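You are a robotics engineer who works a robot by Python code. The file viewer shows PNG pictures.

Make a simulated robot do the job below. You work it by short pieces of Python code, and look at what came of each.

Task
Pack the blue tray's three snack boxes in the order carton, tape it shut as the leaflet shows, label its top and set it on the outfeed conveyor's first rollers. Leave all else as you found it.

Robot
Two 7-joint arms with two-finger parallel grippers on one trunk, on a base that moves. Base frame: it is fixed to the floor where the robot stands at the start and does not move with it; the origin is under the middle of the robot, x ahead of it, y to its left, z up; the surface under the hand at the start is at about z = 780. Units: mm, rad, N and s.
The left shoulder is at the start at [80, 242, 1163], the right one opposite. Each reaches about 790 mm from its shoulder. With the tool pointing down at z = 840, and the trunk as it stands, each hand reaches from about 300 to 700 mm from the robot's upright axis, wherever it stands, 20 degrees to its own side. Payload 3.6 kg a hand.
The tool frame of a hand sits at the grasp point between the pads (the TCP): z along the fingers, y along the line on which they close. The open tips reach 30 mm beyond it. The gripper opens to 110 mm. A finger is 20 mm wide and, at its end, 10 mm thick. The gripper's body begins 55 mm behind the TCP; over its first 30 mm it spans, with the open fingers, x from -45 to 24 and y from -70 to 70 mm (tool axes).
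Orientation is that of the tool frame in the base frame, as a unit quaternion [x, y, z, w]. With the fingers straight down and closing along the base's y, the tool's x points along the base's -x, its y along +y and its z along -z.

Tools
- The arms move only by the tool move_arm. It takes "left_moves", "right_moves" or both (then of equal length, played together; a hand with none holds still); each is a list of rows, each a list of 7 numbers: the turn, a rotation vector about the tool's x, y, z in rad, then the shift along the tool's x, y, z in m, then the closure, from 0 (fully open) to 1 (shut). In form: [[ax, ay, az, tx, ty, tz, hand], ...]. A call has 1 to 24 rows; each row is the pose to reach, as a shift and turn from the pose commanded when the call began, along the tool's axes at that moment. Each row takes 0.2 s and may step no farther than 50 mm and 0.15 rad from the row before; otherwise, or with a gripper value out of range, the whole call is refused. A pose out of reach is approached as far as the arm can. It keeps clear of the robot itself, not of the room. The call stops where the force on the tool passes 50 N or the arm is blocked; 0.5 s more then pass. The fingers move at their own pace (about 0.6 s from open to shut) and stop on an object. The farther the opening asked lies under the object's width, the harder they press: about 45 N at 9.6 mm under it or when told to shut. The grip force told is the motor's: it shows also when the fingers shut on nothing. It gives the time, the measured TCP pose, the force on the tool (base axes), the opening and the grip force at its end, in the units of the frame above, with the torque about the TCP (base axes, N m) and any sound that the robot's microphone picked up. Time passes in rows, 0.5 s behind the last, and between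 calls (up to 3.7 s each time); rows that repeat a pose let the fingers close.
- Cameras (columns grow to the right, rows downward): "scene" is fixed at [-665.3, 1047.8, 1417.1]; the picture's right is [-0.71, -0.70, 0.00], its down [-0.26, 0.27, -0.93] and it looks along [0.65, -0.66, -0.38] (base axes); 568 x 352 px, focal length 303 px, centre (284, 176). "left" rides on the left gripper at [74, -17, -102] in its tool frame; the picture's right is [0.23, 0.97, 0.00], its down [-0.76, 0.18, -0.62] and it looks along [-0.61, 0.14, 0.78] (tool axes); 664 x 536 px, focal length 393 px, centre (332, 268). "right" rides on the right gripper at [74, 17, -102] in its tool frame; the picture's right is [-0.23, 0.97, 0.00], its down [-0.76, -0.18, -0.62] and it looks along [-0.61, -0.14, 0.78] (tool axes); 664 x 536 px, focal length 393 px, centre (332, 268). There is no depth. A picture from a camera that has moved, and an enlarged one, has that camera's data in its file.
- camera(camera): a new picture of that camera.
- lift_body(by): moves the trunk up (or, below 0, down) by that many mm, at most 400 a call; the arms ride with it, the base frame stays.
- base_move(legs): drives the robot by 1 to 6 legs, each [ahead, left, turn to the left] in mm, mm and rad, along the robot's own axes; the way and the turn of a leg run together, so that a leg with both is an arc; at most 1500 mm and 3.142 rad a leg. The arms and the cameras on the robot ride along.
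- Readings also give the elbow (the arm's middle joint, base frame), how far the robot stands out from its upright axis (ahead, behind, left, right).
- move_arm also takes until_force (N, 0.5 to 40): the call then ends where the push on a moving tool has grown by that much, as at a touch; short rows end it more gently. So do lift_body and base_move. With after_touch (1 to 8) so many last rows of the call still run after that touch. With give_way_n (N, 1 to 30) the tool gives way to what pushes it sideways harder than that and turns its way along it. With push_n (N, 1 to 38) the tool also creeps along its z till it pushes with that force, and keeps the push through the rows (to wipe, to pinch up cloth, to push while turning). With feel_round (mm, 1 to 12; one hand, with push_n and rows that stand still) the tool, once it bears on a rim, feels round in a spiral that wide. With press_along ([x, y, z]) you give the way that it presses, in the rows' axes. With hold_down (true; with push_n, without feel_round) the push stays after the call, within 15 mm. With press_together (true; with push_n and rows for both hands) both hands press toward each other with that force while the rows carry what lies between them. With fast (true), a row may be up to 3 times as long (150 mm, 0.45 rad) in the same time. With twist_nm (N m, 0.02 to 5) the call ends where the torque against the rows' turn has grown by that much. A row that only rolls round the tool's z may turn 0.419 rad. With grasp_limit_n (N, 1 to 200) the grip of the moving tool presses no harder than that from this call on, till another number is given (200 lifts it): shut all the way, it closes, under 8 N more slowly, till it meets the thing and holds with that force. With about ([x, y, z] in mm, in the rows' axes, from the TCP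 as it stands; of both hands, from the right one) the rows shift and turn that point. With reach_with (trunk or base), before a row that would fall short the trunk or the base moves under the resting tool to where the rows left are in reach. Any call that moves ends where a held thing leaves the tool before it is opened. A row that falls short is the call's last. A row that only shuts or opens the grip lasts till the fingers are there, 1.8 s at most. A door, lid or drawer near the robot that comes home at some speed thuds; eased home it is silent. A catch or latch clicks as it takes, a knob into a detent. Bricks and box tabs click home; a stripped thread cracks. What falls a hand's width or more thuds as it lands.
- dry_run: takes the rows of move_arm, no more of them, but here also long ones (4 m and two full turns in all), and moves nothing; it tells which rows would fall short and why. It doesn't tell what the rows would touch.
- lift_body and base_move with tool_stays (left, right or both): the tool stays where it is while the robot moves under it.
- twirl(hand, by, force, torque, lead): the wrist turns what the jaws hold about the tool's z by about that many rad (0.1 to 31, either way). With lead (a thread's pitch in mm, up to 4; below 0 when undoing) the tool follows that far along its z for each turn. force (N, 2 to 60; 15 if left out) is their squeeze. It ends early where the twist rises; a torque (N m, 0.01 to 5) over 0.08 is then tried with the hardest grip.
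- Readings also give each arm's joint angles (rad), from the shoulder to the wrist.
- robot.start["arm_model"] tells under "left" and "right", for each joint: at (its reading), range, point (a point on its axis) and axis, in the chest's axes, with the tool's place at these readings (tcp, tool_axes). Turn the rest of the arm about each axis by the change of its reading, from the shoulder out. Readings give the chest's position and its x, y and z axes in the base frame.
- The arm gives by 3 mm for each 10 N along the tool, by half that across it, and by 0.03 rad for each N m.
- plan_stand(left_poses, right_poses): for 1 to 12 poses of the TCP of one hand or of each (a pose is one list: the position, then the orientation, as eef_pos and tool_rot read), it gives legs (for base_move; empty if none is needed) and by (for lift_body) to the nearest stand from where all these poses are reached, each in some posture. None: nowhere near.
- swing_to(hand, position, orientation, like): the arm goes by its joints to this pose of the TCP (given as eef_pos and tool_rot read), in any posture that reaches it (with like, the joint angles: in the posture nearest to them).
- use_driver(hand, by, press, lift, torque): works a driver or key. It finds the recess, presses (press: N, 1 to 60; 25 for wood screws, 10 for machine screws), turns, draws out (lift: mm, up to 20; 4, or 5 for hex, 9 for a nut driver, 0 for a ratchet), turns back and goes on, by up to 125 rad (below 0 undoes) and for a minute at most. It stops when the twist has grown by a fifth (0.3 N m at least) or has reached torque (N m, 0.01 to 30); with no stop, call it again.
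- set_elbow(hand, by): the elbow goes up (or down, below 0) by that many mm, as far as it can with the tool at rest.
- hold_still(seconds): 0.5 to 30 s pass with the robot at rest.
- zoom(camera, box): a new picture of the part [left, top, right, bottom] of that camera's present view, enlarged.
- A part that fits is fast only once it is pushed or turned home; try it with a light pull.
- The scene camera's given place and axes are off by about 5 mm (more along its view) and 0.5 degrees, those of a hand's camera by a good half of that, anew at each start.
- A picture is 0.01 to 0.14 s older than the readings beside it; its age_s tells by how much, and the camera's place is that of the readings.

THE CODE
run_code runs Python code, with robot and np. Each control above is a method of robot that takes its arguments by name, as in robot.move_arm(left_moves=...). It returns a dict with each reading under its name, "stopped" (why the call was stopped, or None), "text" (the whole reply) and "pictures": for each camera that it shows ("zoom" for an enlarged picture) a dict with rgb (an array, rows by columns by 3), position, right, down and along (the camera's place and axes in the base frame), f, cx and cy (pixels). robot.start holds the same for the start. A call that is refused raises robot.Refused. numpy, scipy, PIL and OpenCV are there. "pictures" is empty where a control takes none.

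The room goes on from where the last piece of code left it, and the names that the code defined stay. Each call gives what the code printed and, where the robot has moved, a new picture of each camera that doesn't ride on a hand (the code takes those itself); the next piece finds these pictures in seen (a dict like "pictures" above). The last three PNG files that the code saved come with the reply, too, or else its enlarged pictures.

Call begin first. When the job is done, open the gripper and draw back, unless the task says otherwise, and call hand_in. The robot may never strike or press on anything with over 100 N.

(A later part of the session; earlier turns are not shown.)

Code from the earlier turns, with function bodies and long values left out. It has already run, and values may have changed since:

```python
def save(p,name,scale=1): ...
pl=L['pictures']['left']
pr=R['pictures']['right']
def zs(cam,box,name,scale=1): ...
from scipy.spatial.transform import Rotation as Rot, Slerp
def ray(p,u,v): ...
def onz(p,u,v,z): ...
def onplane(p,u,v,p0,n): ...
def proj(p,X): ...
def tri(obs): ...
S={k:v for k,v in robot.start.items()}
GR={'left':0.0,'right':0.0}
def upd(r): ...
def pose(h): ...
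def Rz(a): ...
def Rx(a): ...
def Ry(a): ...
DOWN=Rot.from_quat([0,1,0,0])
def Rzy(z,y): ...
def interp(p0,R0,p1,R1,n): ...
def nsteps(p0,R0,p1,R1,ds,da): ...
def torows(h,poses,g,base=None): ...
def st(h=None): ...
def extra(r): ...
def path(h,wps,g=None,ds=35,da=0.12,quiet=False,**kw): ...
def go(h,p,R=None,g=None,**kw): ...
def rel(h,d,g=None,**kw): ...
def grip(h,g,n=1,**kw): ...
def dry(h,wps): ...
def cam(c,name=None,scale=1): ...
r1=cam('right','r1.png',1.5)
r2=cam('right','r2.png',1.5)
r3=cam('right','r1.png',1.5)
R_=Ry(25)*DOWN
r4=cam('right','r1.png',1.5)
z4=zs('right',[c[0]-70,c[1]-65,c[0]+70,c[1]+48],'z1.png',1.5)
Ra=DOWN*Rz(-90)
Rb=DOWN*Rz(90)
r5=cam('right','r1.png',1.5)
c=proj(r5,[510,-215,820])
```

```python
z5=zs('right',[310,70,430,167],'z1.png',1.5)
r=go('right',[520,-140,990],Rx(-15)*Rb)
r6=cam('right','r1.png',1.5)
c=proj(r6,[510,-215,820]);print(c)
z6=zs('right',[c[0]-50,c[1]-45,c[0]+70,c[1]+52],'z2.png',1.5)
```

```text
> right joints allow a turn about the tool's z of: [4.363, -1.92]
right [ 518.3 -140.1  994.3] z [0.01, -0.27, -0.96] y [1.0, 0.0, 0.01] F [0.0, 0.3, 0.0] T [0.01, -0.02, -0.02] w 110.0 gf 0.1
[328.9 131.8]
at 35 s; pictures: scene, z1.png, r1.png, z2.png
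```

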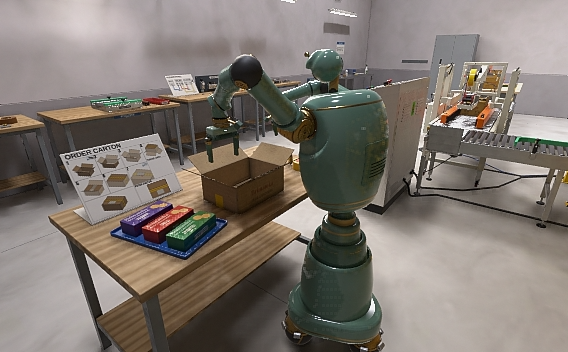

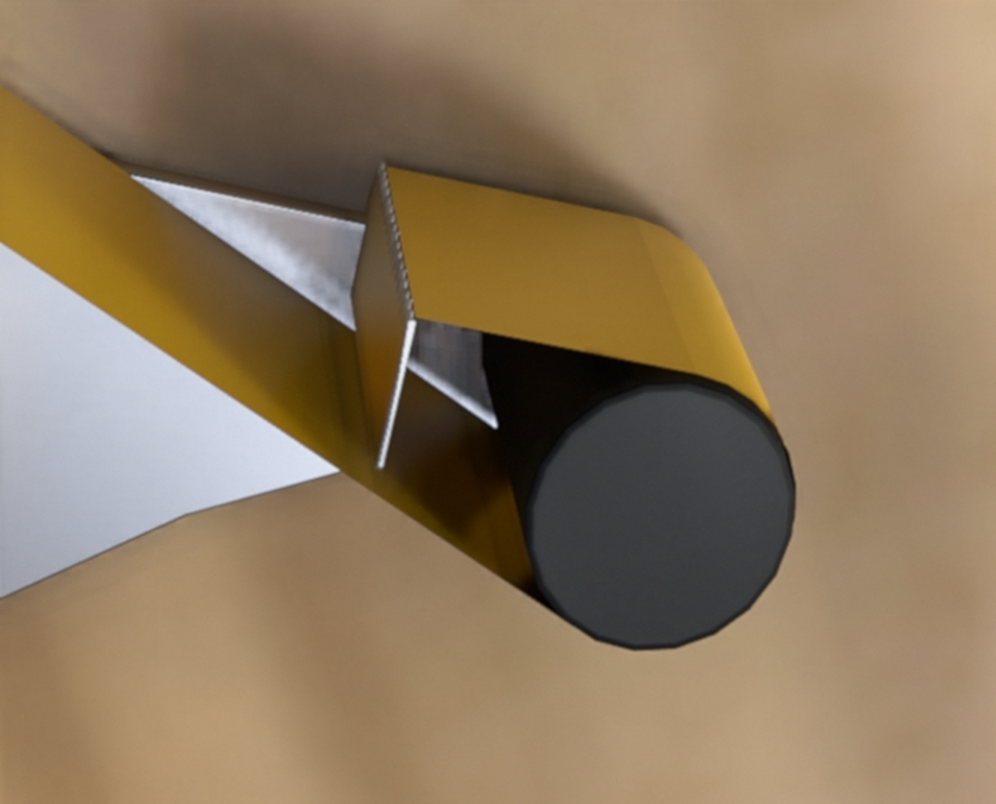

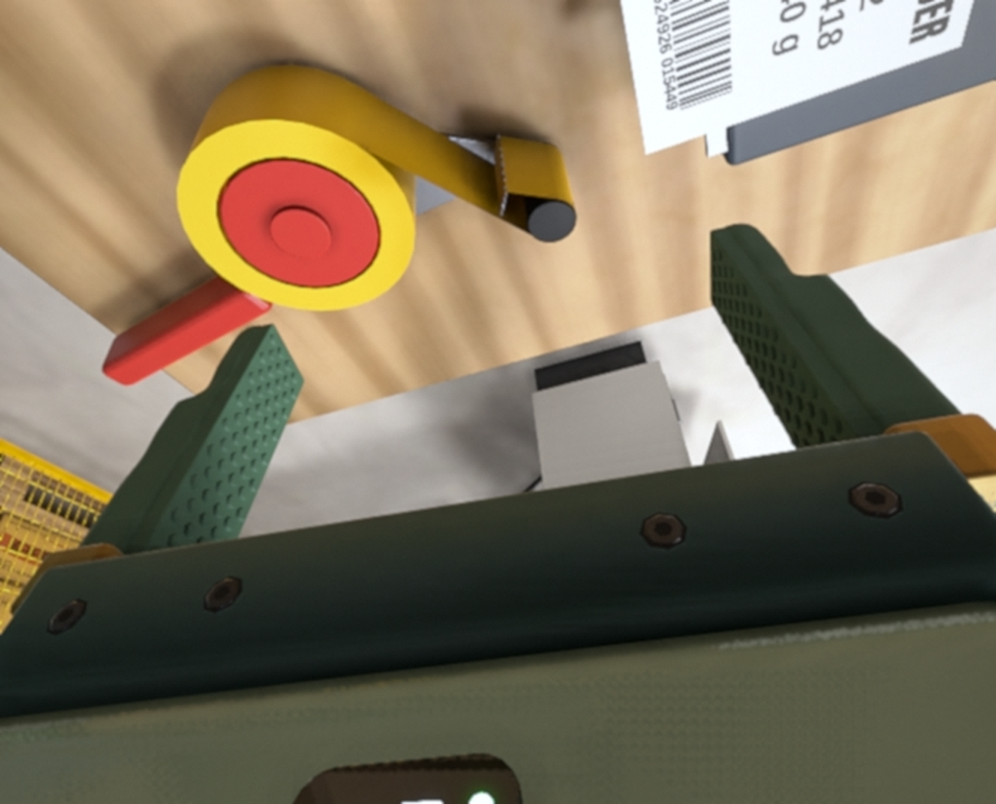

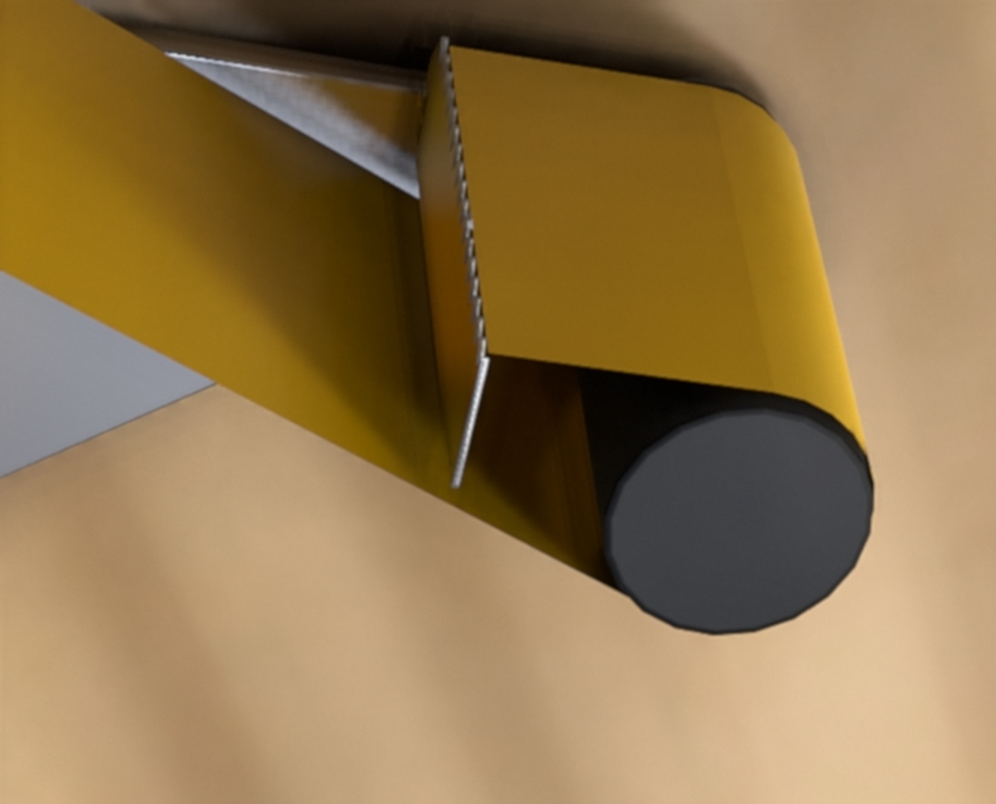

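```python
from scipy.optimize import least_squares
k=1.5
OBS={
'roller':[(r1,531/k,320/k),(r2,552/k,418/k),(r4,513/k,416/k),(r5,583/k,199/k),(r6,551/k,220/k),(z5,662/k,516/k),(z6,738/k,521/k)],
'hub':[(r1,537/k,143/k),(r2,562/k,270/k),(r3,585/k,301/k),(r4,516/k,161/k),(r5,337/k,200/k),(r6,301/k,232/k),(pr,148,200)],
'btip':[(z4,590/k,544/k),(z5,414/k,321/k),(z6,486/k,356/k)],
'broot':[(z4,472/k,519/k),(z5,380/k,467/k),(z6,456/k,487/k)],
'btiplow':[(z4,597/k,451/k),(z5,384/k,164/k),(z6,445/k,38/k)],
'tabcorner':[(r2,114/k,31/k),(r3,141/k,63/k)],
'platecorner':[(r2,521/k,122/k),(r3,542/k,154/k),(r4,476/k,26/k),(pr,124,111)],
'labelR':[(r1,597/k,377/k),(r2,615/k,472/k),(r5,677/k,105/k),(r6,646/k,154/k),(pr,220,320)],
'labelL':[(r1,706/k,347/k),(r2,721/k,446/k),(pr,276,304)],
}
for n,o in OBS.items(): print(n,*tri(o))
def corr(p,x):
    M=np.c_[p['right'],p['down'],p['along']]
    U,_,Vt=np.linalg.svd(M);M=U@Vt
    M2=M@Rot.from_rotvec(x[3:6]).as_matrix()
    q=dict(p);q['position']=np.array(p['position'])+M@x[:3];q['right'],q['down'],q['along']=M2.T
    return q
def calib(OBS):
    def f(x):
        res=[]
        for n,o in OBS.items():
            oo=[(corr(p,x),u,v) for p,u,v in o]
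            X,_=tri(oo)
            for p,u,v in oo:
                res+=list((proj(p,X)-[u,v])*393.3/p['f']/0.7)
        return np.r_[res,x[:3]/2.5,x[3:]/0.005]
    s=least_squares(f,np.zeros(6),x_scale=[1,1,1,.003,.003,.003]);return s.x
xr=calib(OBS);print(xr[:3],np.degrees(xr[3:]).tolist())
for n,o in OBS.items(): print(n,*tri([(corr(p,xr),u,v) for p,u,v in o]))
```

```text
roller [ 537.2 -226.5  832.4] [0.7 0.5 2.1 2.1 1.5 1.5 1.3]
hub [ 420.2 -200.2  836.4] [1.4 0.1 2.3 1.2 3.9 2.3 2.2]
btip [ 519.5 -205.6  832.3] [1.6 1.  1.7]
broot [ 514.3 -217.1  833.1] [1.6 1.1 1.7]
btiplow [ 519.3 -205.4  782.1] [1.4 1.1 1.7]
tabcorner [ 250.9 -421.9  774.4] [1.3 1.3]
platecorner [ 346.5 -209.5  781.7] [1.3 1.1 0.3 0.9]
labelR [ 578.6 -187.8  855.6] [1.6 0.7 2.2 1.1 0.8]
labelL [ 569.2 -113.7  856.8] [1.3 0.8 0.8]
[ 2.4 -2.3  0.4] [-0.5754949099925688, 0.045090313878398375, -0.1641775449478827]
roller [ 538.5 -225.   835.9] [0.4 1.9 0.6 0.6 0.7 2.2 1.1]
hub [ 422.3 -198.9  838. ] [0.9 1.  0.9 0.2 1.3 0.4 0.8]
btip [ 521.  -204.3  836.5] [0.3 1.1 0.9]
broot [ 515.9 -215.6  837.3] [0.3 1.1 0.9]
btiplow [ 520.8 -204.2  788.4] [0.3 1.2 1. ]
tabcorner [ 254.2 -419.7  774.5] [1.1 1.1]
platecorner [ 349.1 -207.7  782.2] [1.1 0.9 0.3 0.2]
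labelR [ 579.7 -186.   858.7] [1.  0.8 0.3 0.7 1.3]
labelL [ 571.2 -111.3  857.9] [1.  1.2 0.3]
at 35 s; pictures: none, as the robot has not moved
```

```python
r=go('right',[330,-215,1000],Rb)
r7=cam('right','r1.png',1.5)
r=go('left',[330,620,1060],DOWN)
l1=cam('left','l1.png',1.5)
r=go('left',[300,680,1000],DOWN)
l2=cam('left','l2.png',1.5)
```

```text
  > right joints allow a turn about the tool's z of: [4.363, -2.269]
right [ 328.8 -216.6  998.3] z [0.0, 0.0, -1.0] y [1.0, 0.01, 0.0] F [-0.2, -0.7, 1.0] T [-0.05, 0.01, 0.01] w 110.0 gf 0.1
  > left joints allow a turn about the tool's z of: [3.665, -3.142]
left [ 327.9  620.5 1060.5] z [0.0, -0.0, -1.0] y [0.0, 1.0, -0.0] F [0.0, 0.1, -0.2] T [0.0, 0.01, -0.02] w 110.0 gf 0.1
  > left joints allow a turn about the tool's z of: [3.142, -3.316]
left [ 300.5  679.7 1000.7] z [0.0, 0.0, -1.0] y [0.0, 1.0, 0.0] F [-0.4, -1.2, 0.1] T [-0.01, 0.0, 0.01] w 110.0 gf 0.0
at 43 s; pictures: scene, r1.png, l1.png, l2.png
```

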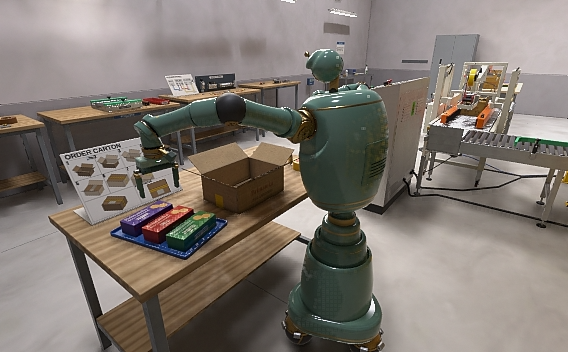

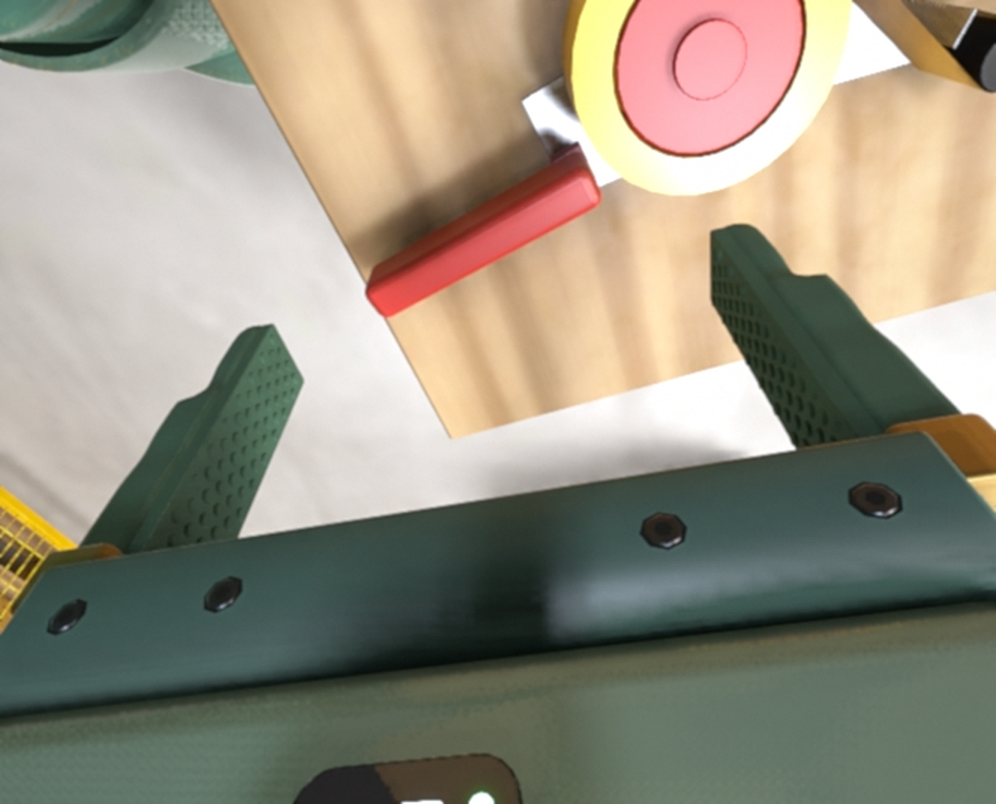

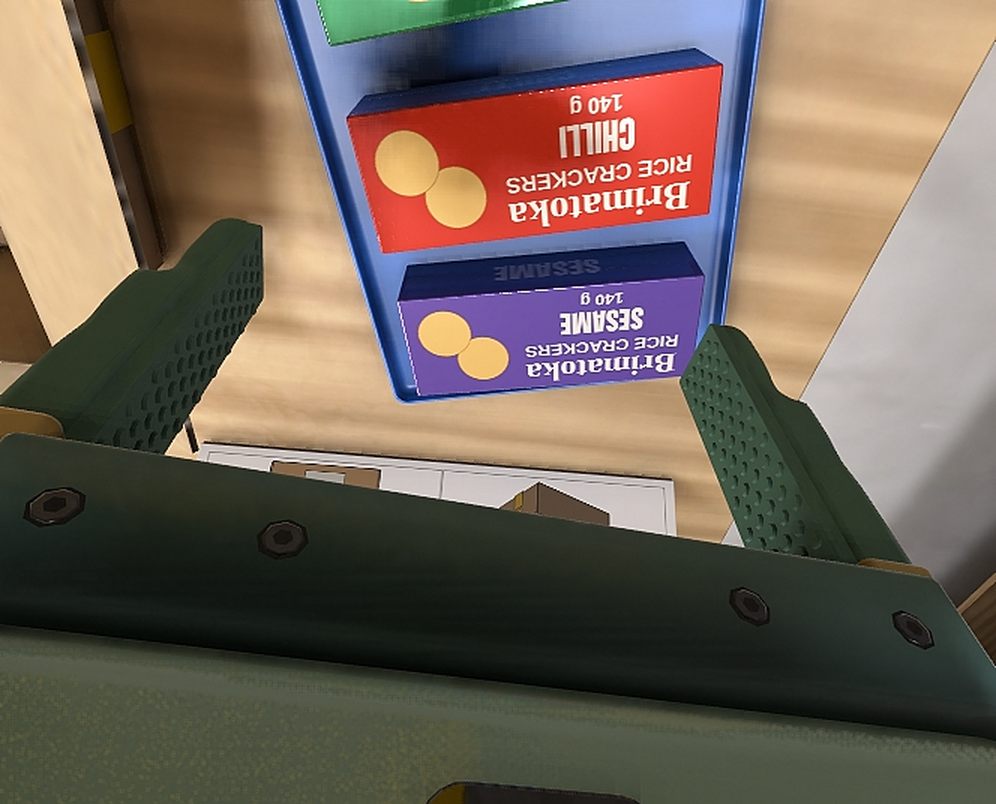

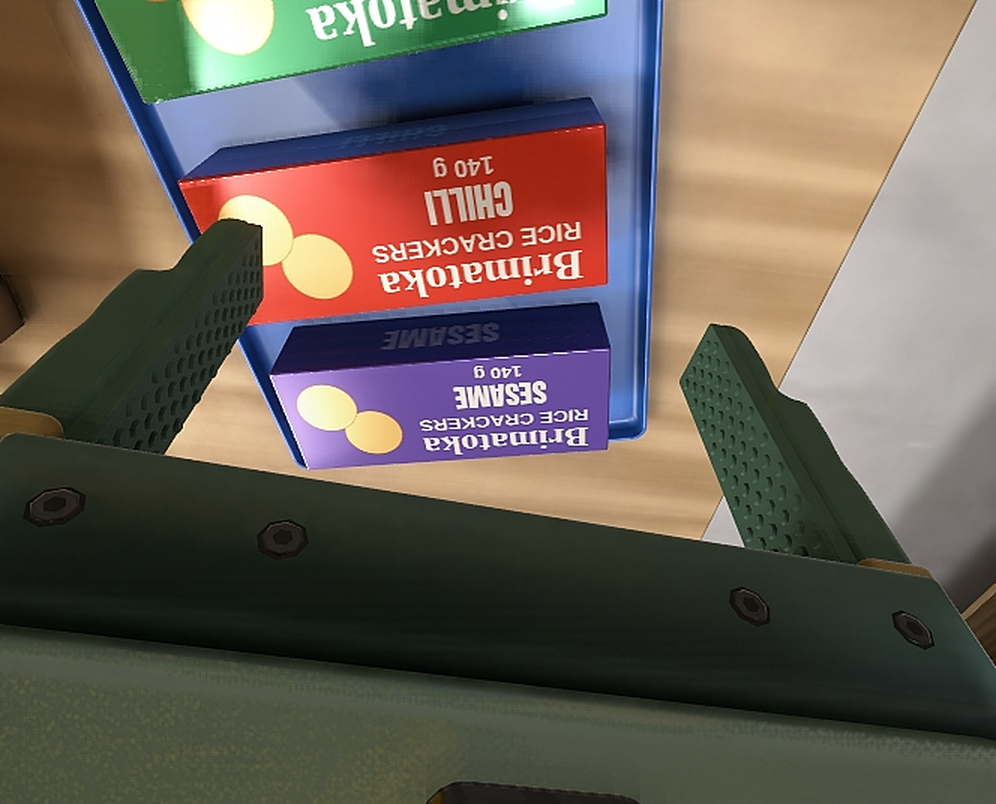

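```python
r=go('left',[330,680,1080],Ry(-35)*DOWN)
l3=cam('left','l1.png',1.5)
r=go('left',[280,660,1060],Rz(80)*DOWN)
l4=cam('left','l2.png',1.5)
r=go('left',[280,680,1060],Rz(-80)*DOWN)
l5=cam('left','l3.png',1.5)
```

```text
> left joints allow a turn about the tool's z of: [2.967, -3.491]
left [ 331.4  678.6 1080.1] z [0.57, 0.01, -0.82] y [-0.0, 1.0, 0.01] F [0.3, 0.3, -0.2] T [0.01, 0.0, -0.02] w 110.0 gf 0.0
  > left joints allow a turn about the tool's z of: [5.236, -1.92]
left [ 278.5  661.6 1059. ] z [-0.01, 0.0, -1.0] y [-0.98, 0.18, 0.01] F [-1.2, 1.0, 0.4] T [0.01, 0.0, 0.0] w 110.0 gf 0.0
  > left joints allow a turn about the tool's z of: [2.094, -4.712]
left [ 280.5  678.6 1059.8] z [0.0, -0.0, -1.0] y [0.99, 0.17, 0.0] F [-0.4, 0.2, 0.0] T [-0.01, 0.02, 0.02] w 110.0 gf 0.1
at 56 s; pictures: scene, l1.png, l2.png, l3.png
```

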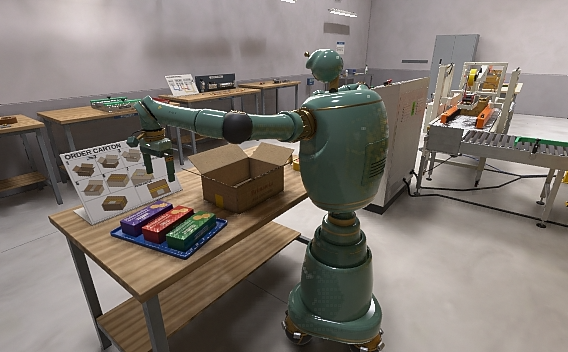

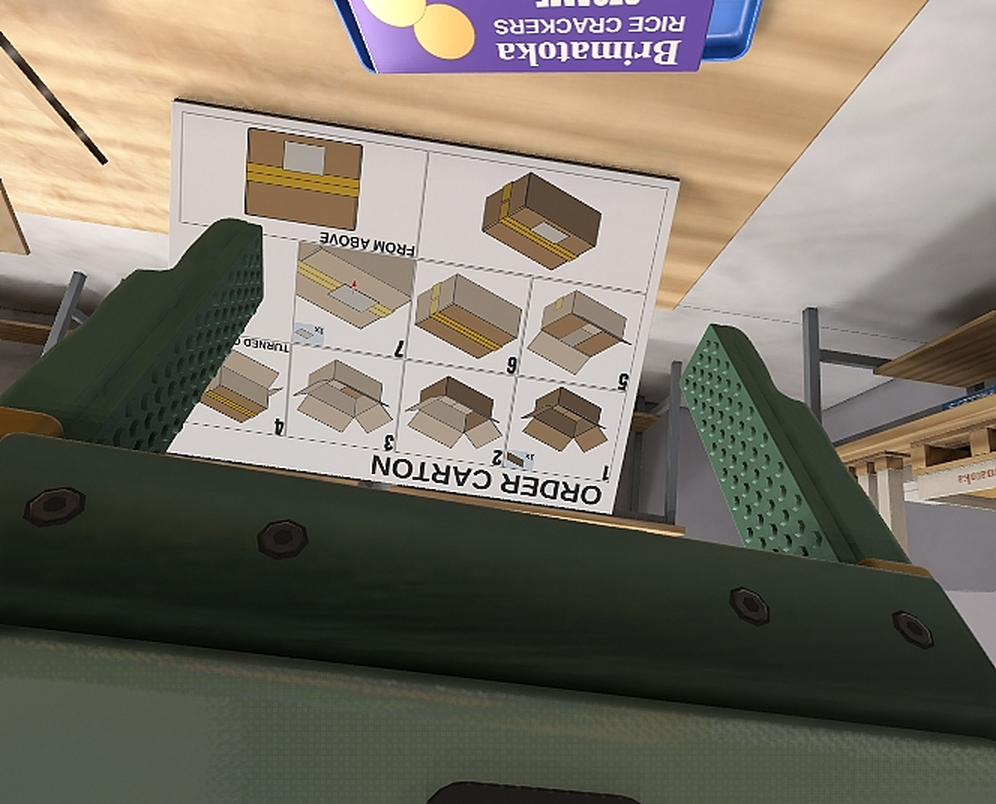

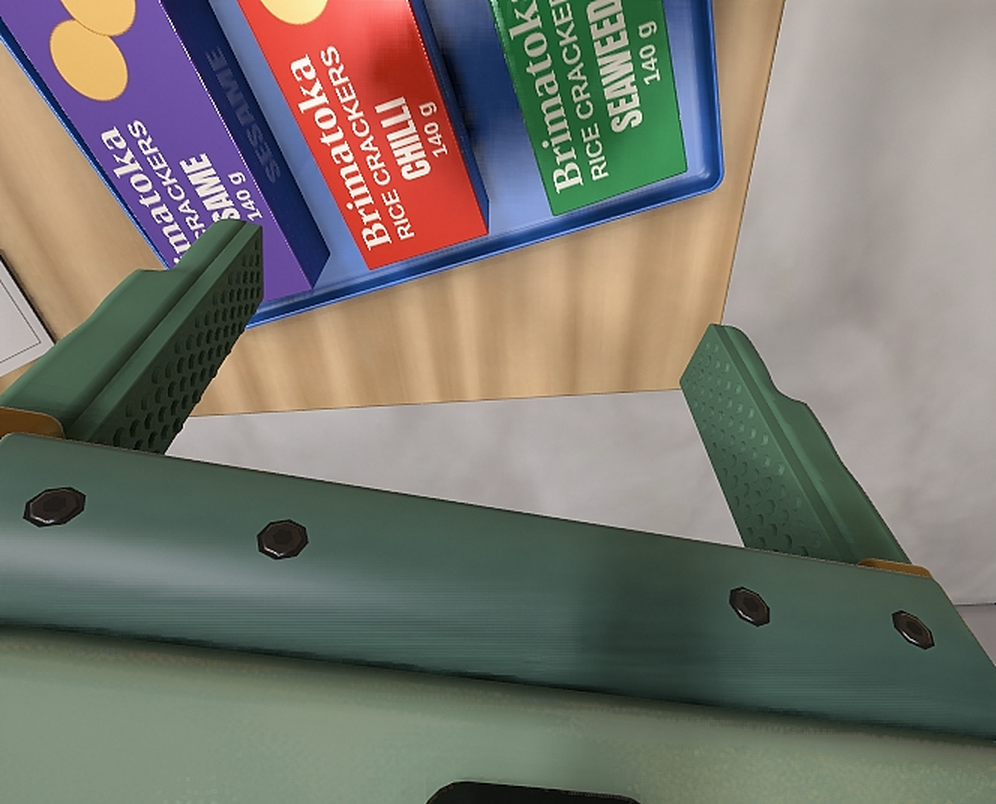

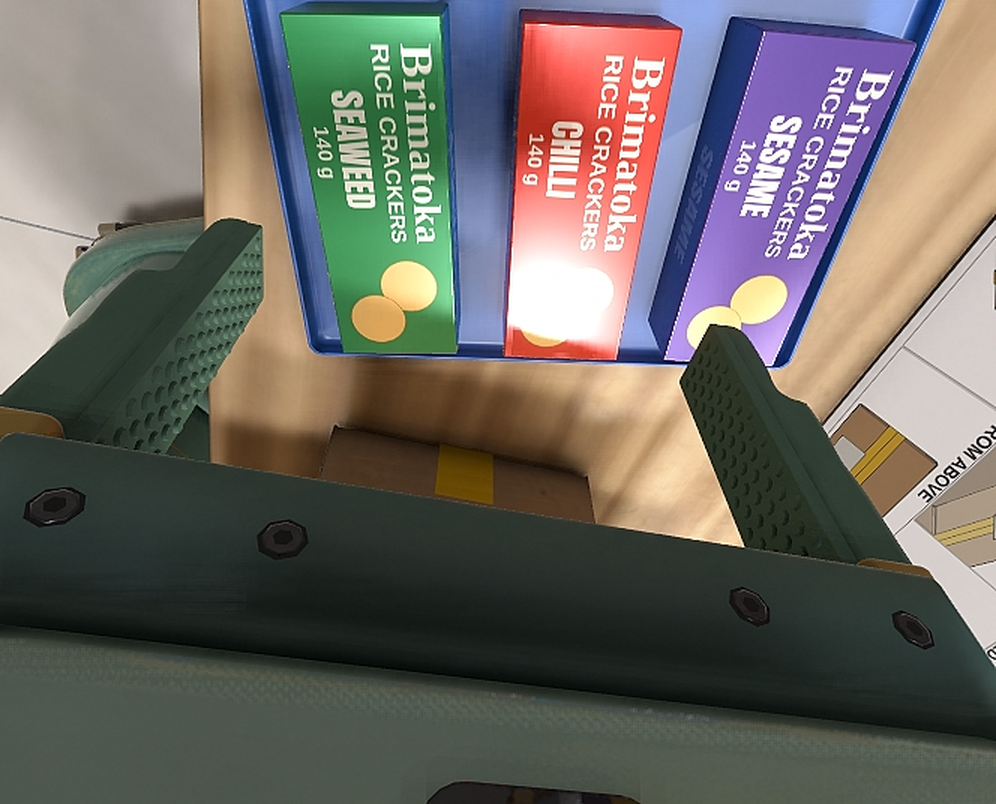

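```python
def O(*a): return [(p,u/1.5,v/1.5) for p,u,v in a]
OBL={
'red_nr':O((l1,347,117),(l2,179,181),(l5,504,357)),
'red_fr':O((l1,385,253),(l5,617,359)),
'red_nl':O((l1,722,64),(l2,605,124),(l4,488,233),(l5,521,23)),
'red_fl':O((l1,709,213),(l2,607,283),(l4,370,270),(l5,682,28)),
'pur_nr':O((l1,398,301),(l2,271,374),(l5,663,360)),
'pur_fr':O((l1,419,395),(l2,307,469),(l3,377,72)),
'pur_nl':O((l1,703,276),(l2,610,348),(l4,311,287),(l5,765,31)),
'pur_fl':O((l2,607,449),(l3,699,70),(l5,915,42)),
'grn_fr':O((l1,331,45),(l2,146,103),(l5,456,352)),
'grn_fl':O((l2,606,14),(l4,554,216),(l5,444,16)),
'grn_nl':O((l4,686,170),(l5,281,13)),
'pur_nl_low':O((l1,685,241),(l2,597,303),(l4,329,254),(l5,731,17)),
'leaf_r':O((l1,204,444),(l3,174,100)),
'leaf_l':O((l1,674,481),(l3,680,180)),
}
for n,o in OBL.items(): print(n,*tri(o))
xl=calib(OBL);print(xl[:3],np.degrees(xl[3:]).tolist())
P={}
for n,o in OBL.items():
    P[n],e=tri([(corr(p,xl),u,v) for p,u,v in o]);print(n,P[n],e)
print(onz(corr(l5,xl),343/1.5,353/1.5,P['grn_fr'][2]))
print('carton',onz(corr(l5,xl),334/1.5,425/1.5,780),onz(corr(l5,xl),588/1.5,476/1.5,780))
```

```text
red_nr [343.6 545.2 834.7] [0.6 1.  1.3]
red_fr [414.7 572.3 831.8] [0.3 0.3]
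red_nl [279.  722.3 830.7] [0.2 1.2 2.5 3.1]
red_fl [350.2 749.7 828.8] [0.6 1.9 2.1 2.2]
pur_nr [443.6 583.8 833.7] [0.5 0.8 1.1]
pur_fr [511.3 607.4 837.4] [0.4 1.6 1.5]
pur_nl [388.3 764.6 826.8] [0.7 1.2 1.9 1.9]
pur_fl [456.7 788.  830.7] [2.4 1.2 2.2]
grn_fr [313.5 535.2 833.4] [0.7 1.7 2.1]
grn_fl [242.7 710.5 829.7] [1.7 1.8 1.4]
grn_nl [172.2 682.7 829. ] [2.1 2.1]
pur_nl_low [387.  764.4 778.2] [1.4 2.3 2.6 2.5]
leaf_r [654.1 433.  779.7] [0.4 0.4]
leaf_l [600.4 850.  782.8] [0.2 0.2]
[3.3 0.6 1.1] [-0.07918085617204189, -0.005743199387151739, -0.37854743018648523]
red_nr [344.5 548.8 838.6] [0.  0.3 0.3]
red_fr [414.1 575.9 837.5] [0.5 0.5]
red_nl [278.7 722.4 836.6] [0.4 0.6 0.1 0.7]
red_fl [348.3 749.7 834.7] [0.2 0.7 0.4 0.4]
pur_nr [443.  587.4 837.7] [0.1 0.4 0.3]
pur_fr [510.8 610.9 839.7] [0.3 0.9 0.7]
pur_nl [385.6 764.4 832.8] [0.2 0.1 0.1 0.2]
pur_fl [453.6 788.3 835.7] [1.1 0.8 0.7]
grn_fr [314.8 538.8 837.5] [0.1 0.3 0.4]
grn_fl [243.1 710.6 835.7] [0.4 1.  1.1]
grn_nl [174.  682.1 834.2] [0.2 0.2]
pur_nl_low [384.3 764.1 785.3] [0.9 1.1 0.7 0.6]
leaf_r [646.  441.  789.9] [0.9 0.9]
leaf_l [592.9 848.3 790. ] [0.5 0.5]
[246.3 509.1 837.5]
carton [255.5 390.2 780. ] [484.9 420.6 780. ]
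at 56 s; pictures: none, as the robot has not moved
```

```python
XC={'left':xl,'right':xr}
def cam(c,name=None,scale=1.5):
    p=robot.camera(camera=c)['pictures'][c]
    if name: save(p,name,scale)
    return corr(p,XC[c]) if c in XC else p
def zs(c,box,name,scale=1.5):
    box=[float(b) for b in box]
    p=robot.zoom(camera=c,box=box)['pictures']['zoom']
    if name: save(p,name,scale)
    return corr(p,XC[c]) if c in XC else p
r=go('left',[340,430,1130],Rz(-80)*DOWN)
c1=cam('left','l1.png')
r=go('left',[330,270,1150],Rz(-10)*DOWN)
c2=cam('left','l2.png')
r=go('left',[400,270,1150],Ry(15)*DOWN)
c3=cam('left','l3.png')
```

```text
> left joints allow a turn about the tool's z of: [2.967, -3.84]
left [ 343.5  432.2 1131.4] z [-0.0, 0.0, -1.0] y [0.98, 0.18, -0.0] F [0.6, 0.5, 0.5] T [-0.03, -0.02, -0.02] w 110.0 gf 0.1
  > left joints allow a turn about the tool's z of: [4.538, -1.92]
left [ 327.1  267.7 1150.7] z [0.0, -0.0, -1.0] y [0.17, 0.98, -0.0] F [-0.4, 0.4, -0.4] T [0.0, 0.0, -0.01] w 110.0 gf 0.2
  > left hand out of reach, approached as far as the arm can: row 1 (row 1: joint 5 at its end (1 is at the shoulder); short by 11.0 mm and 0.052 rad)
  > left joints allow a turn about the tool's z of: [4.363, -1.745]
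left [ 341.1  270.1 1150.6] z [-0.03, 0.0, -1.0] y [0.14, 0.99, -0.0] F [-0.3, -1.0, -0.3] T [0.02, -0.04, 0.01] w 110.0 gf 0.0
at 65 s; pictures: scene, l1.png, l2.png, l3.png
```

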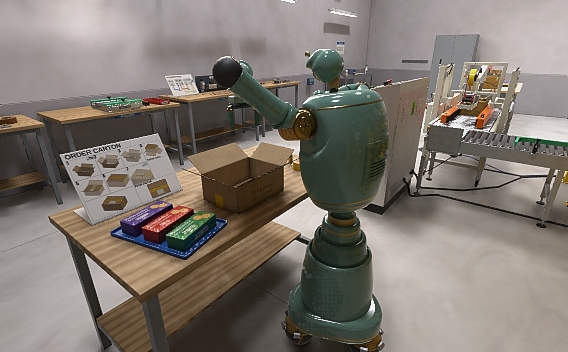

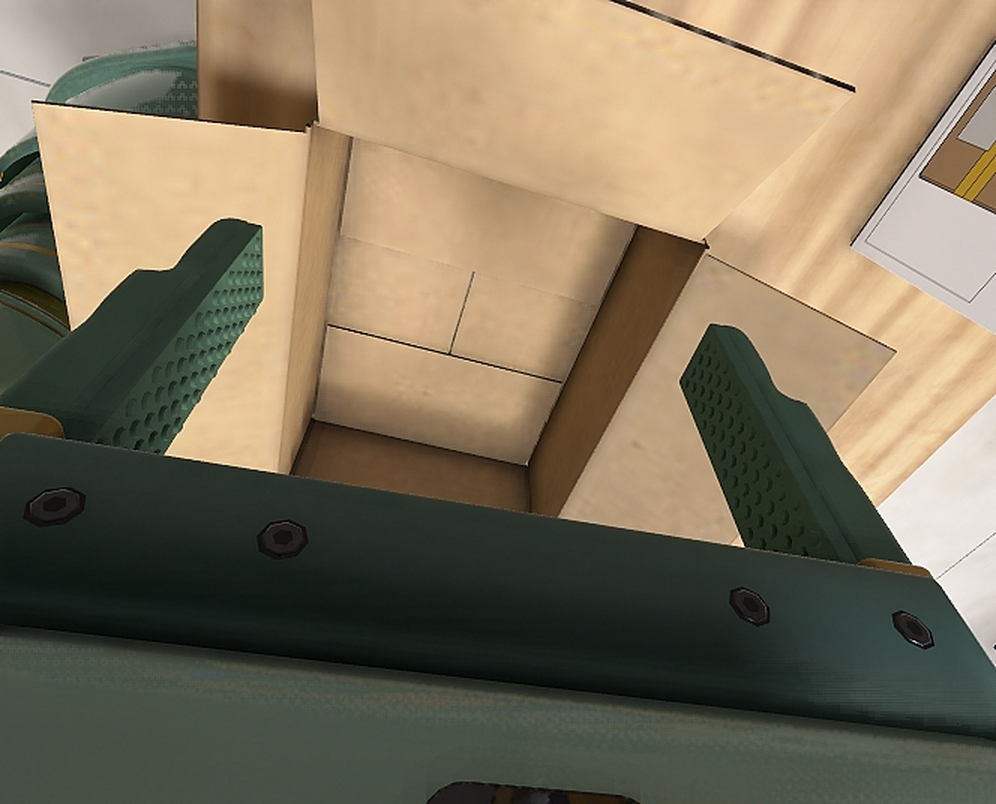

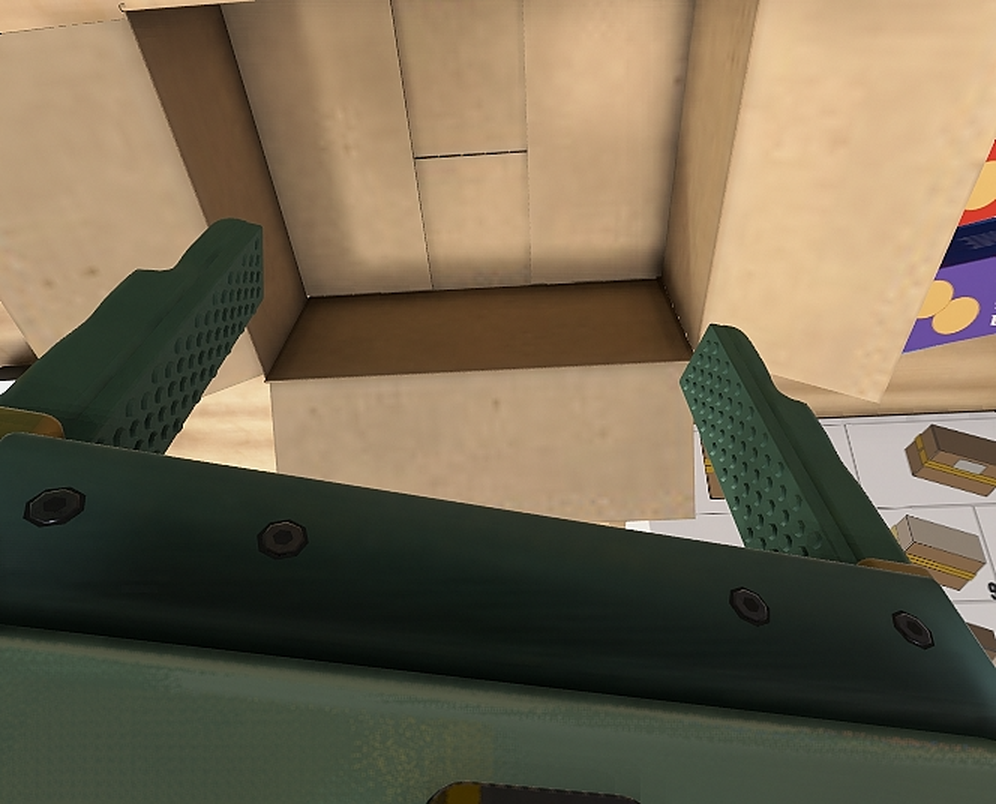

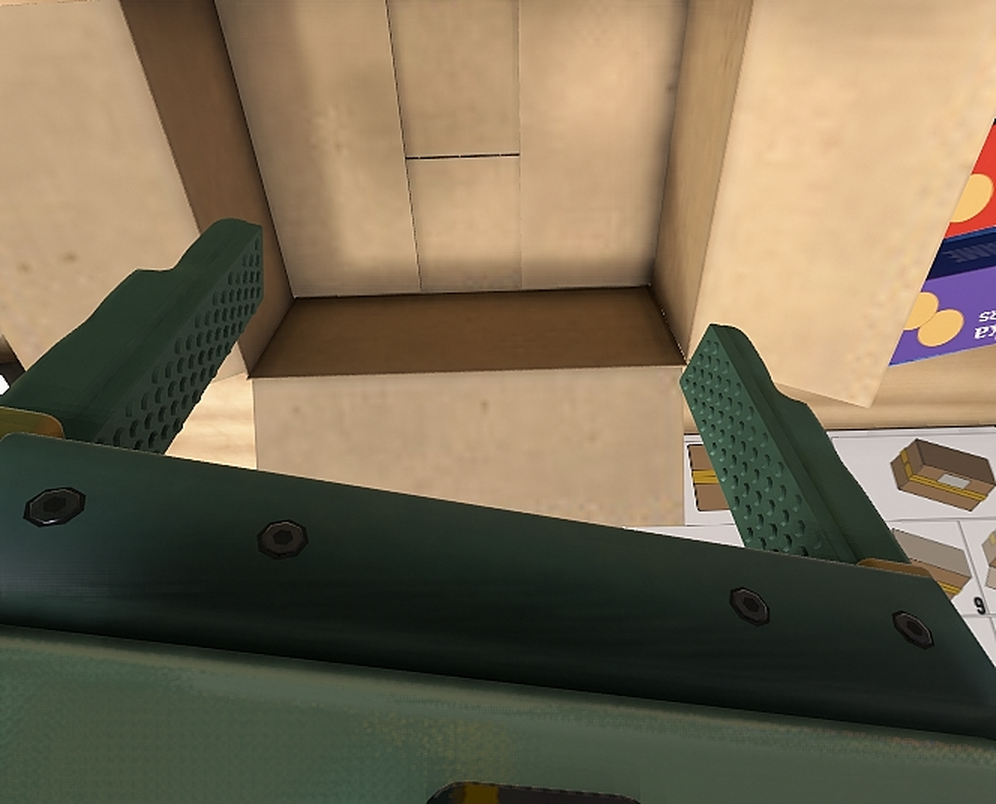

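```python
plc=corr(pl,xl);prc=corr(pr,xr)
print('rim FL',*tri(O((c1,707,246),(c3,685,364))+[(plc,295,315)]))
print('rim NL',*tri(O((c1,314,124))+[(plc,316,21)]))
print('rim FR',*tri(O((c2,266,380),(c3,248,377))+[(prc,484,263)]))
print('floor FR',*tri(O((c1,528,465),(c2,307,297),(c3,293,298))))
print('seam R',*tri(O((c1,450,353),(c2,415,158),(c3,405,158))+[(plc,96,115)]))
print('seam L',*tri(O((c1,473,272),(c2,527,151),(c3,520,154))+[(plc,190,125)]))
print('Lflap far tip',*tri(O((c1,856,90),(c2,884,403),(c3,870,407))+[(plc,420,352)][:0]))
print('Fflap left tip',*tri(O((c1,897,351),(c2,695,518),(c3,684,524))))
for n,(p,u,v) in dict(NR=(c2,124,10),NL=(c1,314,124),FL=(c1,707,246),FR=(c2,266,380)).items(): print(n,onz(p,u/1.5,v/1.5,915))
print(onz(c1,316/1.5,418/1.5,788),onz(c2,661/1.5,278/1.5,788),onz(c2,307/1.5,297/1.5,788))
print('Nflap',onz(c1,33/1.5,101/1.5,985))
```

```text
rim FL [484.4 419.9 904. ] [0.9 1.5 1.8]
rim NL [259.9 392.6 906.2] [1. 1.]
rim FR [522.  109.8 903.7] [0.1 0.2 0.3]
floor FR [523.9 106.3 776.4] [0.8 0.6 0.3]
seam R [395.3 207.5 780.4] [1.  0.8 1.  1.7]
seam L [383.2 293.5 785. ] [0.4 0.7 0.8 0.7]
Lflap far tip [467.  515.2 964.4] [0.  0.6 0.6]
Fflap left tip [579.8 428.7 965.7] [0.3 0.3 0.4]
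NR [294.7  88.1 915. ]
NL [260.7 396.3 915. ]
FL [478.  423.3 915. ]
FR [513.2 115.  915. ]
[301.8  88.2 788. ] [478.4 416.5 788. ] [516.6 110.3 788. ]
Nflap [173.4 384.2 985. ]
at 65 s; pictures: none, as the robot has not moved
```

```python
AM=robot.start['arm_model']
def chest(): return np.array(S['chest position'],float),np.array(S['chest axes'],float).T
def fk(h,q,ch=None):
    m=AM[h];c,C=ch if ch is not None else chest()
    R=np.eye(3);t=np.zeros(3);pts=[];axs=[]
    for i in range(7):
        a=np.array(m['axis'][i]);a=a/np.linalg.norm(a);p=np.array(m['point'][i])
        pts.append(R@p+t);axs.append(R@a)
        Ri=Rot.from_rotvec(a*(q[i]-m['at'][i])).as_matrix()
        t=R@(p-Ri@p)+t;R=R@Ri
    tcp=R@np.array(m['tcp'])+t;T=R@np.array(m['tool_axes']).T
    return c+C@tcp,Rot.from_matrix(C@T),np.array([c+C@p for p in pts]),np.array([C@a for a in axs])
for h in ['left','right']:
    p,R,pts,_=fk(h,S[h+'_joint angles']);print(p,pose(h)[0],(R.inv()*pose(h)[1]).magnitude(),S[h+'_joint angles'],S[h+'_elbow']);print(pts)
BOX={'green':(np.array([244.6,610.1]),22.7),'red':(np.array([346.4,649.2]),20.8),'purple':(np.array([448.3,687.8]),17.9)}
c,a=BOX['green']
Rg=Rz(a-90)*DOWN
r=path('left',[([300,450,1100],Rz(-30)*DOWN),([*c,1050],Rg),([*c,930],Rg)])
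g1=cam('left','l1.png')
print(proj(g1,[P['grn_fr'],P['grn_fl'],P['grn_nl']])*1.5)
```

```text
[ 340.5  269.1 1150.8] [ 341.1  270.1 1150.6] 0.00041206641768045267 [-0.049, 2.231, 0.635, 2.211, 2.859, -1.765, 1.278] [146.2, 475.7, 1359.9]
[[  79.6  172.7 1163.3]
 [  79.6  240.7 1163.4]
 [  91.8  314.6 1219.6]
 [ 146.2  476.4 1358.9]
 [ 223.1  418.2 1366. ]
 [ 347.   268.7 1340.7]
 [ 345.1  268.8 1285.8]]
[ 329.  -217.1  998. ] [ 328.9 -216.8  997.5] 0.002239509045602037 [2.077, 1.031, -1.834, 2.477, -1.979, 1.751, -0.7] [256.6, -495.1, 1215.5]
[[  79.7 -174.7 1163.2]
 [  79.7 -242.7 1163.2]
 [ 125.  -323.  1179.1]
 [ 256.1 -495.8 1217.4]
 [ 299.  -409.5 1210.6]
 [ 329.  -217.2 1188. ]
 [ 329.  -217.2 1133. ]]
  > left joints allow a turn about the tool's z of: [2.618, -4.014]
left [244.8 610.7 929.2] z [-0.0, -0.0, -1.0] y [0.92, 0.39, -0.0] F [0.5, -0.3, 0.3] T [0.03, 0.01, -0.02] w 110.0 gf 0.1
[[ 522.   439.1]
 [ 716.5 -110.3]
 [ 416.4 -212.1]]
at 71 s; pictures: scene, l1.png
```

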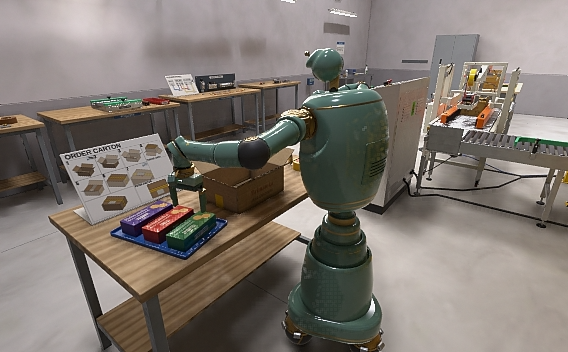

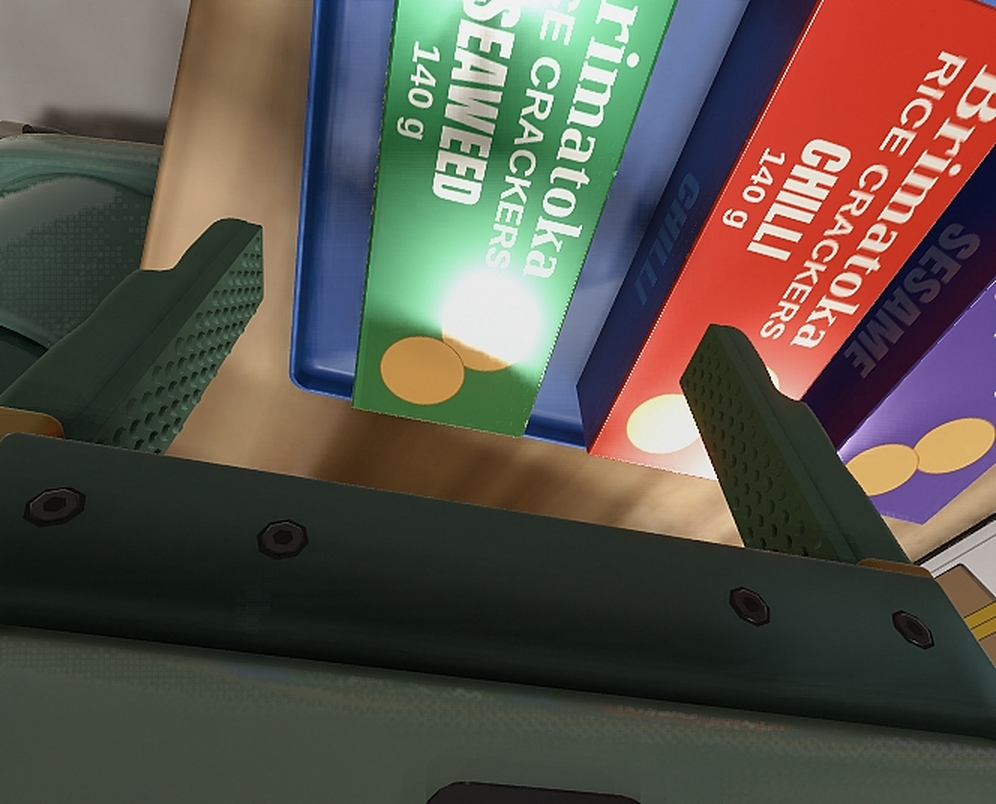

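```python
r=go('left',[*c,870],Rg,g=0.1)
r=go('left',[*c,838],Rg,g=0.1,until_force=6)
r=grip('left',1.0,grasp_limit_n=20)
r=go('left',[*c,900],Rg)
r=go('left',[*c,1080],Rg)
g2=cam('left','l1.png')
CC=np.array([390.,251.]);CA=6.9
def cxy(u,v): # u along short axis (ahead), v along long axis (left)
    return CC+Rz(CA).apply([u,v,0])[:2]
Rc=Rz(CA)*DOWN
dry('left',[([*cxy(0,-65),1080],Rc),([*cxy(0,-65),840],Rc)])
```

```text
> left joints allow a turn about the tool's z of: [2.269, -4.014]
left [245.9 607.8 872.2] z [-0.0, -0.0, -1.0] y [0.92, 0.39, -0.0] F [0.1, -0.3, 0.1] T [-0.03, -0.03, 0.01] w 98.9 gf 0.0
  > left joints allow a turn about the tool's z of: [2.094, -4.014]
left [243.5 611.6 837.5] z [0.0, 0.0, -1.0] y [0.92, 0.39, 0.0] F [-0.7, 0.3, 0.1] T [-0.04, -0.02, -0.01] w 98.9 gf 0.1
  > left joints allow a turn about the tool's z of: [2.094, -4.014]
left [243.3 611.3 836. ] z [0.0, 0.0, -1.0] y [0.92, 0.39, 0.0] F [0.2, 0.1, 0.3] T [0.03, 0.03, 0.02] w 76.0 gf 17.9
  > left joints allow a turn about the tool's z of: [2.269, -4.014]
left [243.6 612.  900.8] z [0.0, 0.0, -1.0] y [0.92, 0.39, 0.0] F [-0.5, -0.7, -2.0] T [0.02, 0.02, 0.05] w 76.0 gf 18.3
  > left joints allow a turn about the tool's z of: [2.967, -4.363]
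left [ 245.6  608.4 1079.5] z [-0.0, 0.0, -1.0] y [0.92, 0.39, 0.0] F [0.3, 0.0, -0.8] T [0.01, 0.01, 0.0] w 76.0 gf 17.3
every row is in reach
at 81 s; pictures: scene, l1.png
```

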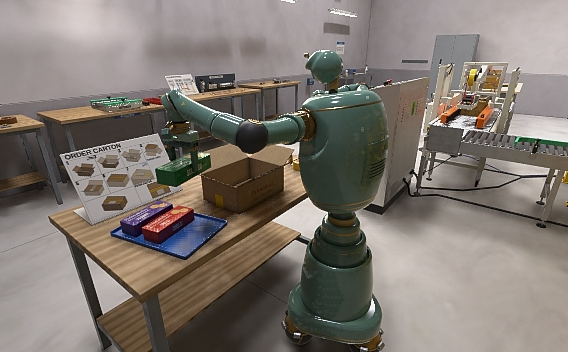

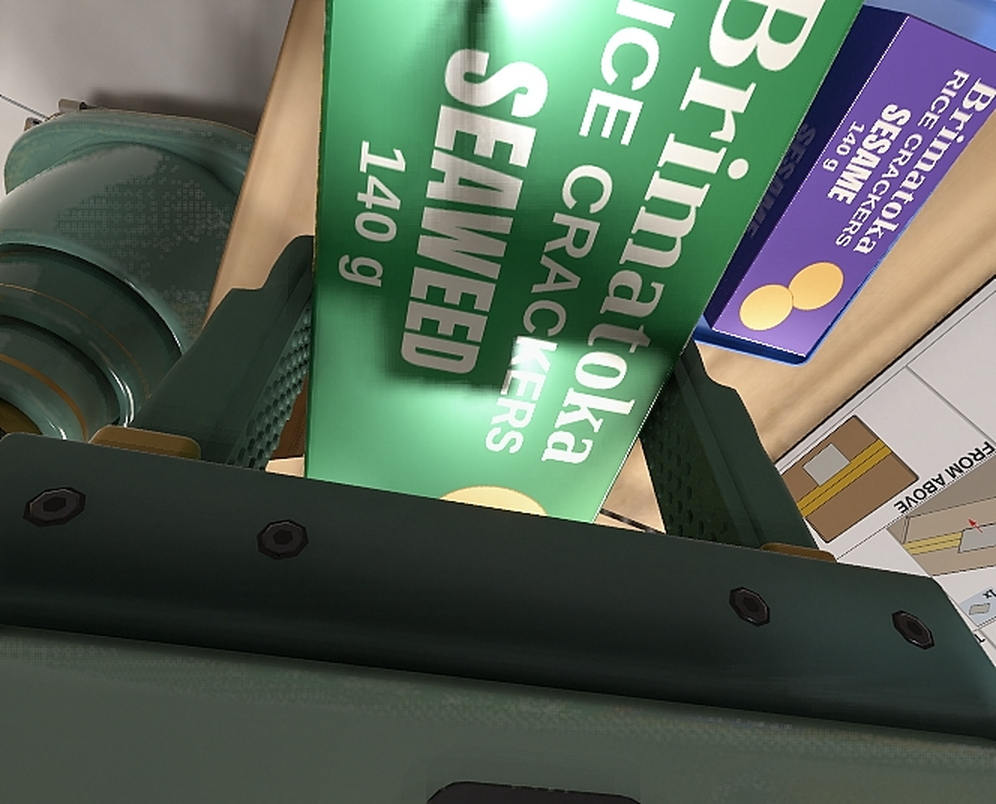

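```python
CMD={}
def refresh(t=0.5):
    return upd(robot.hold_still(seconds=t))
def sync(h=None):
    refresh()
    for hh in ([h] if h else ['left','right']): CMD[hh]=pose(hh)
def cmd(h): return CMD[h] if h in CMD else pose(h)
LAST={}
def run(moves,**kw):
    # moves: {hand:(poses,g)}
    a={h+'_moves':torows(h,ps,g,base=cmd(h)) for h,(ps,g) in moves.items()}
    r=upd(robot.move_arm(**a,**kw));LAST['r']=r
    extra(r)
    bad=bool(r['stopped']) or 'out of reach' in r['text'] or any(k in kw for k in('push_n','give_way_n'))
    for h,(ps,g) in moves.items():
        GR[h]=g[-1] if hasattr(g,'__len__') else g
        CMD[h]=pose(h) if bad else (np.array(ps[-1][0],float),ps[-1][1])
    r['bad']=bool(r['stopped']) or 'out of reach' in r['text']
    return r
def mkposes(h,wps,ds,da):
    p,R=cmd(h);poses=[]
    for w in wps:
        p1=np.array(w[0],float);R1=w[1] if w[1] is not None else R
        poses+=interp(p,R,p1,R1,nsteps(p,R,p1,R1,ds,da));p,R=p1,R1
    return poses
def path(h,wps,g=None,ds=35,da=0.12,quiet=False,**kw):
    if g is None: g=GR[h]
    poses=mkposes(h,wps,ds,da)
    while poses:
        k=len(poses) if len(poses)<=24 else 20
        ch,poses=poses[:k],poses[k:]
        r=run({h:(ch,g)},**kw)
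        if r['bad']: break
    if not quiet: st(h)
    return r
def rel(h,d,g=None,**kw): return path(h,[(cmd(h)[0]+np.array(d,float),None)],g,**kw)
def extra(r):
    if r.get('stopped'): print('STOPPED:',r['stopped'])
    known=('clock','left_','right_','trunk travel','robot x','stands out','chest ','left joints allow','right joints allow')
    for l in r['text'].split('\n'):
        if l.strip() and not l.startswith(known): print('  >',l)
def dry(h,wps):
    r=robot.dry_run(**{h+'_moves':torows(h,[(np.array(p,float),R) for p,R in wps],GR[h],base=cmd(h))});print(r['text']);return r
sync()
r=path('left',[([*cxy(0,-65),1080],Rc),([*cxy(0,-65),980],Rc)])
g3=cam('left','l1.png')
zs('scene',[175,110,320,225],'z1.png',2);
```

```text
left [399.  186.9 978.8] z [-0.0, -0.0, -1.0] y [-0.12, 0.99, -0.0] F [0.1, 0.6, -2.5] T [-0.03, 0.02, -0.03] w 76.0 gf 17.9
at 88 s; pictures: scene, l1.png, z1.png
```

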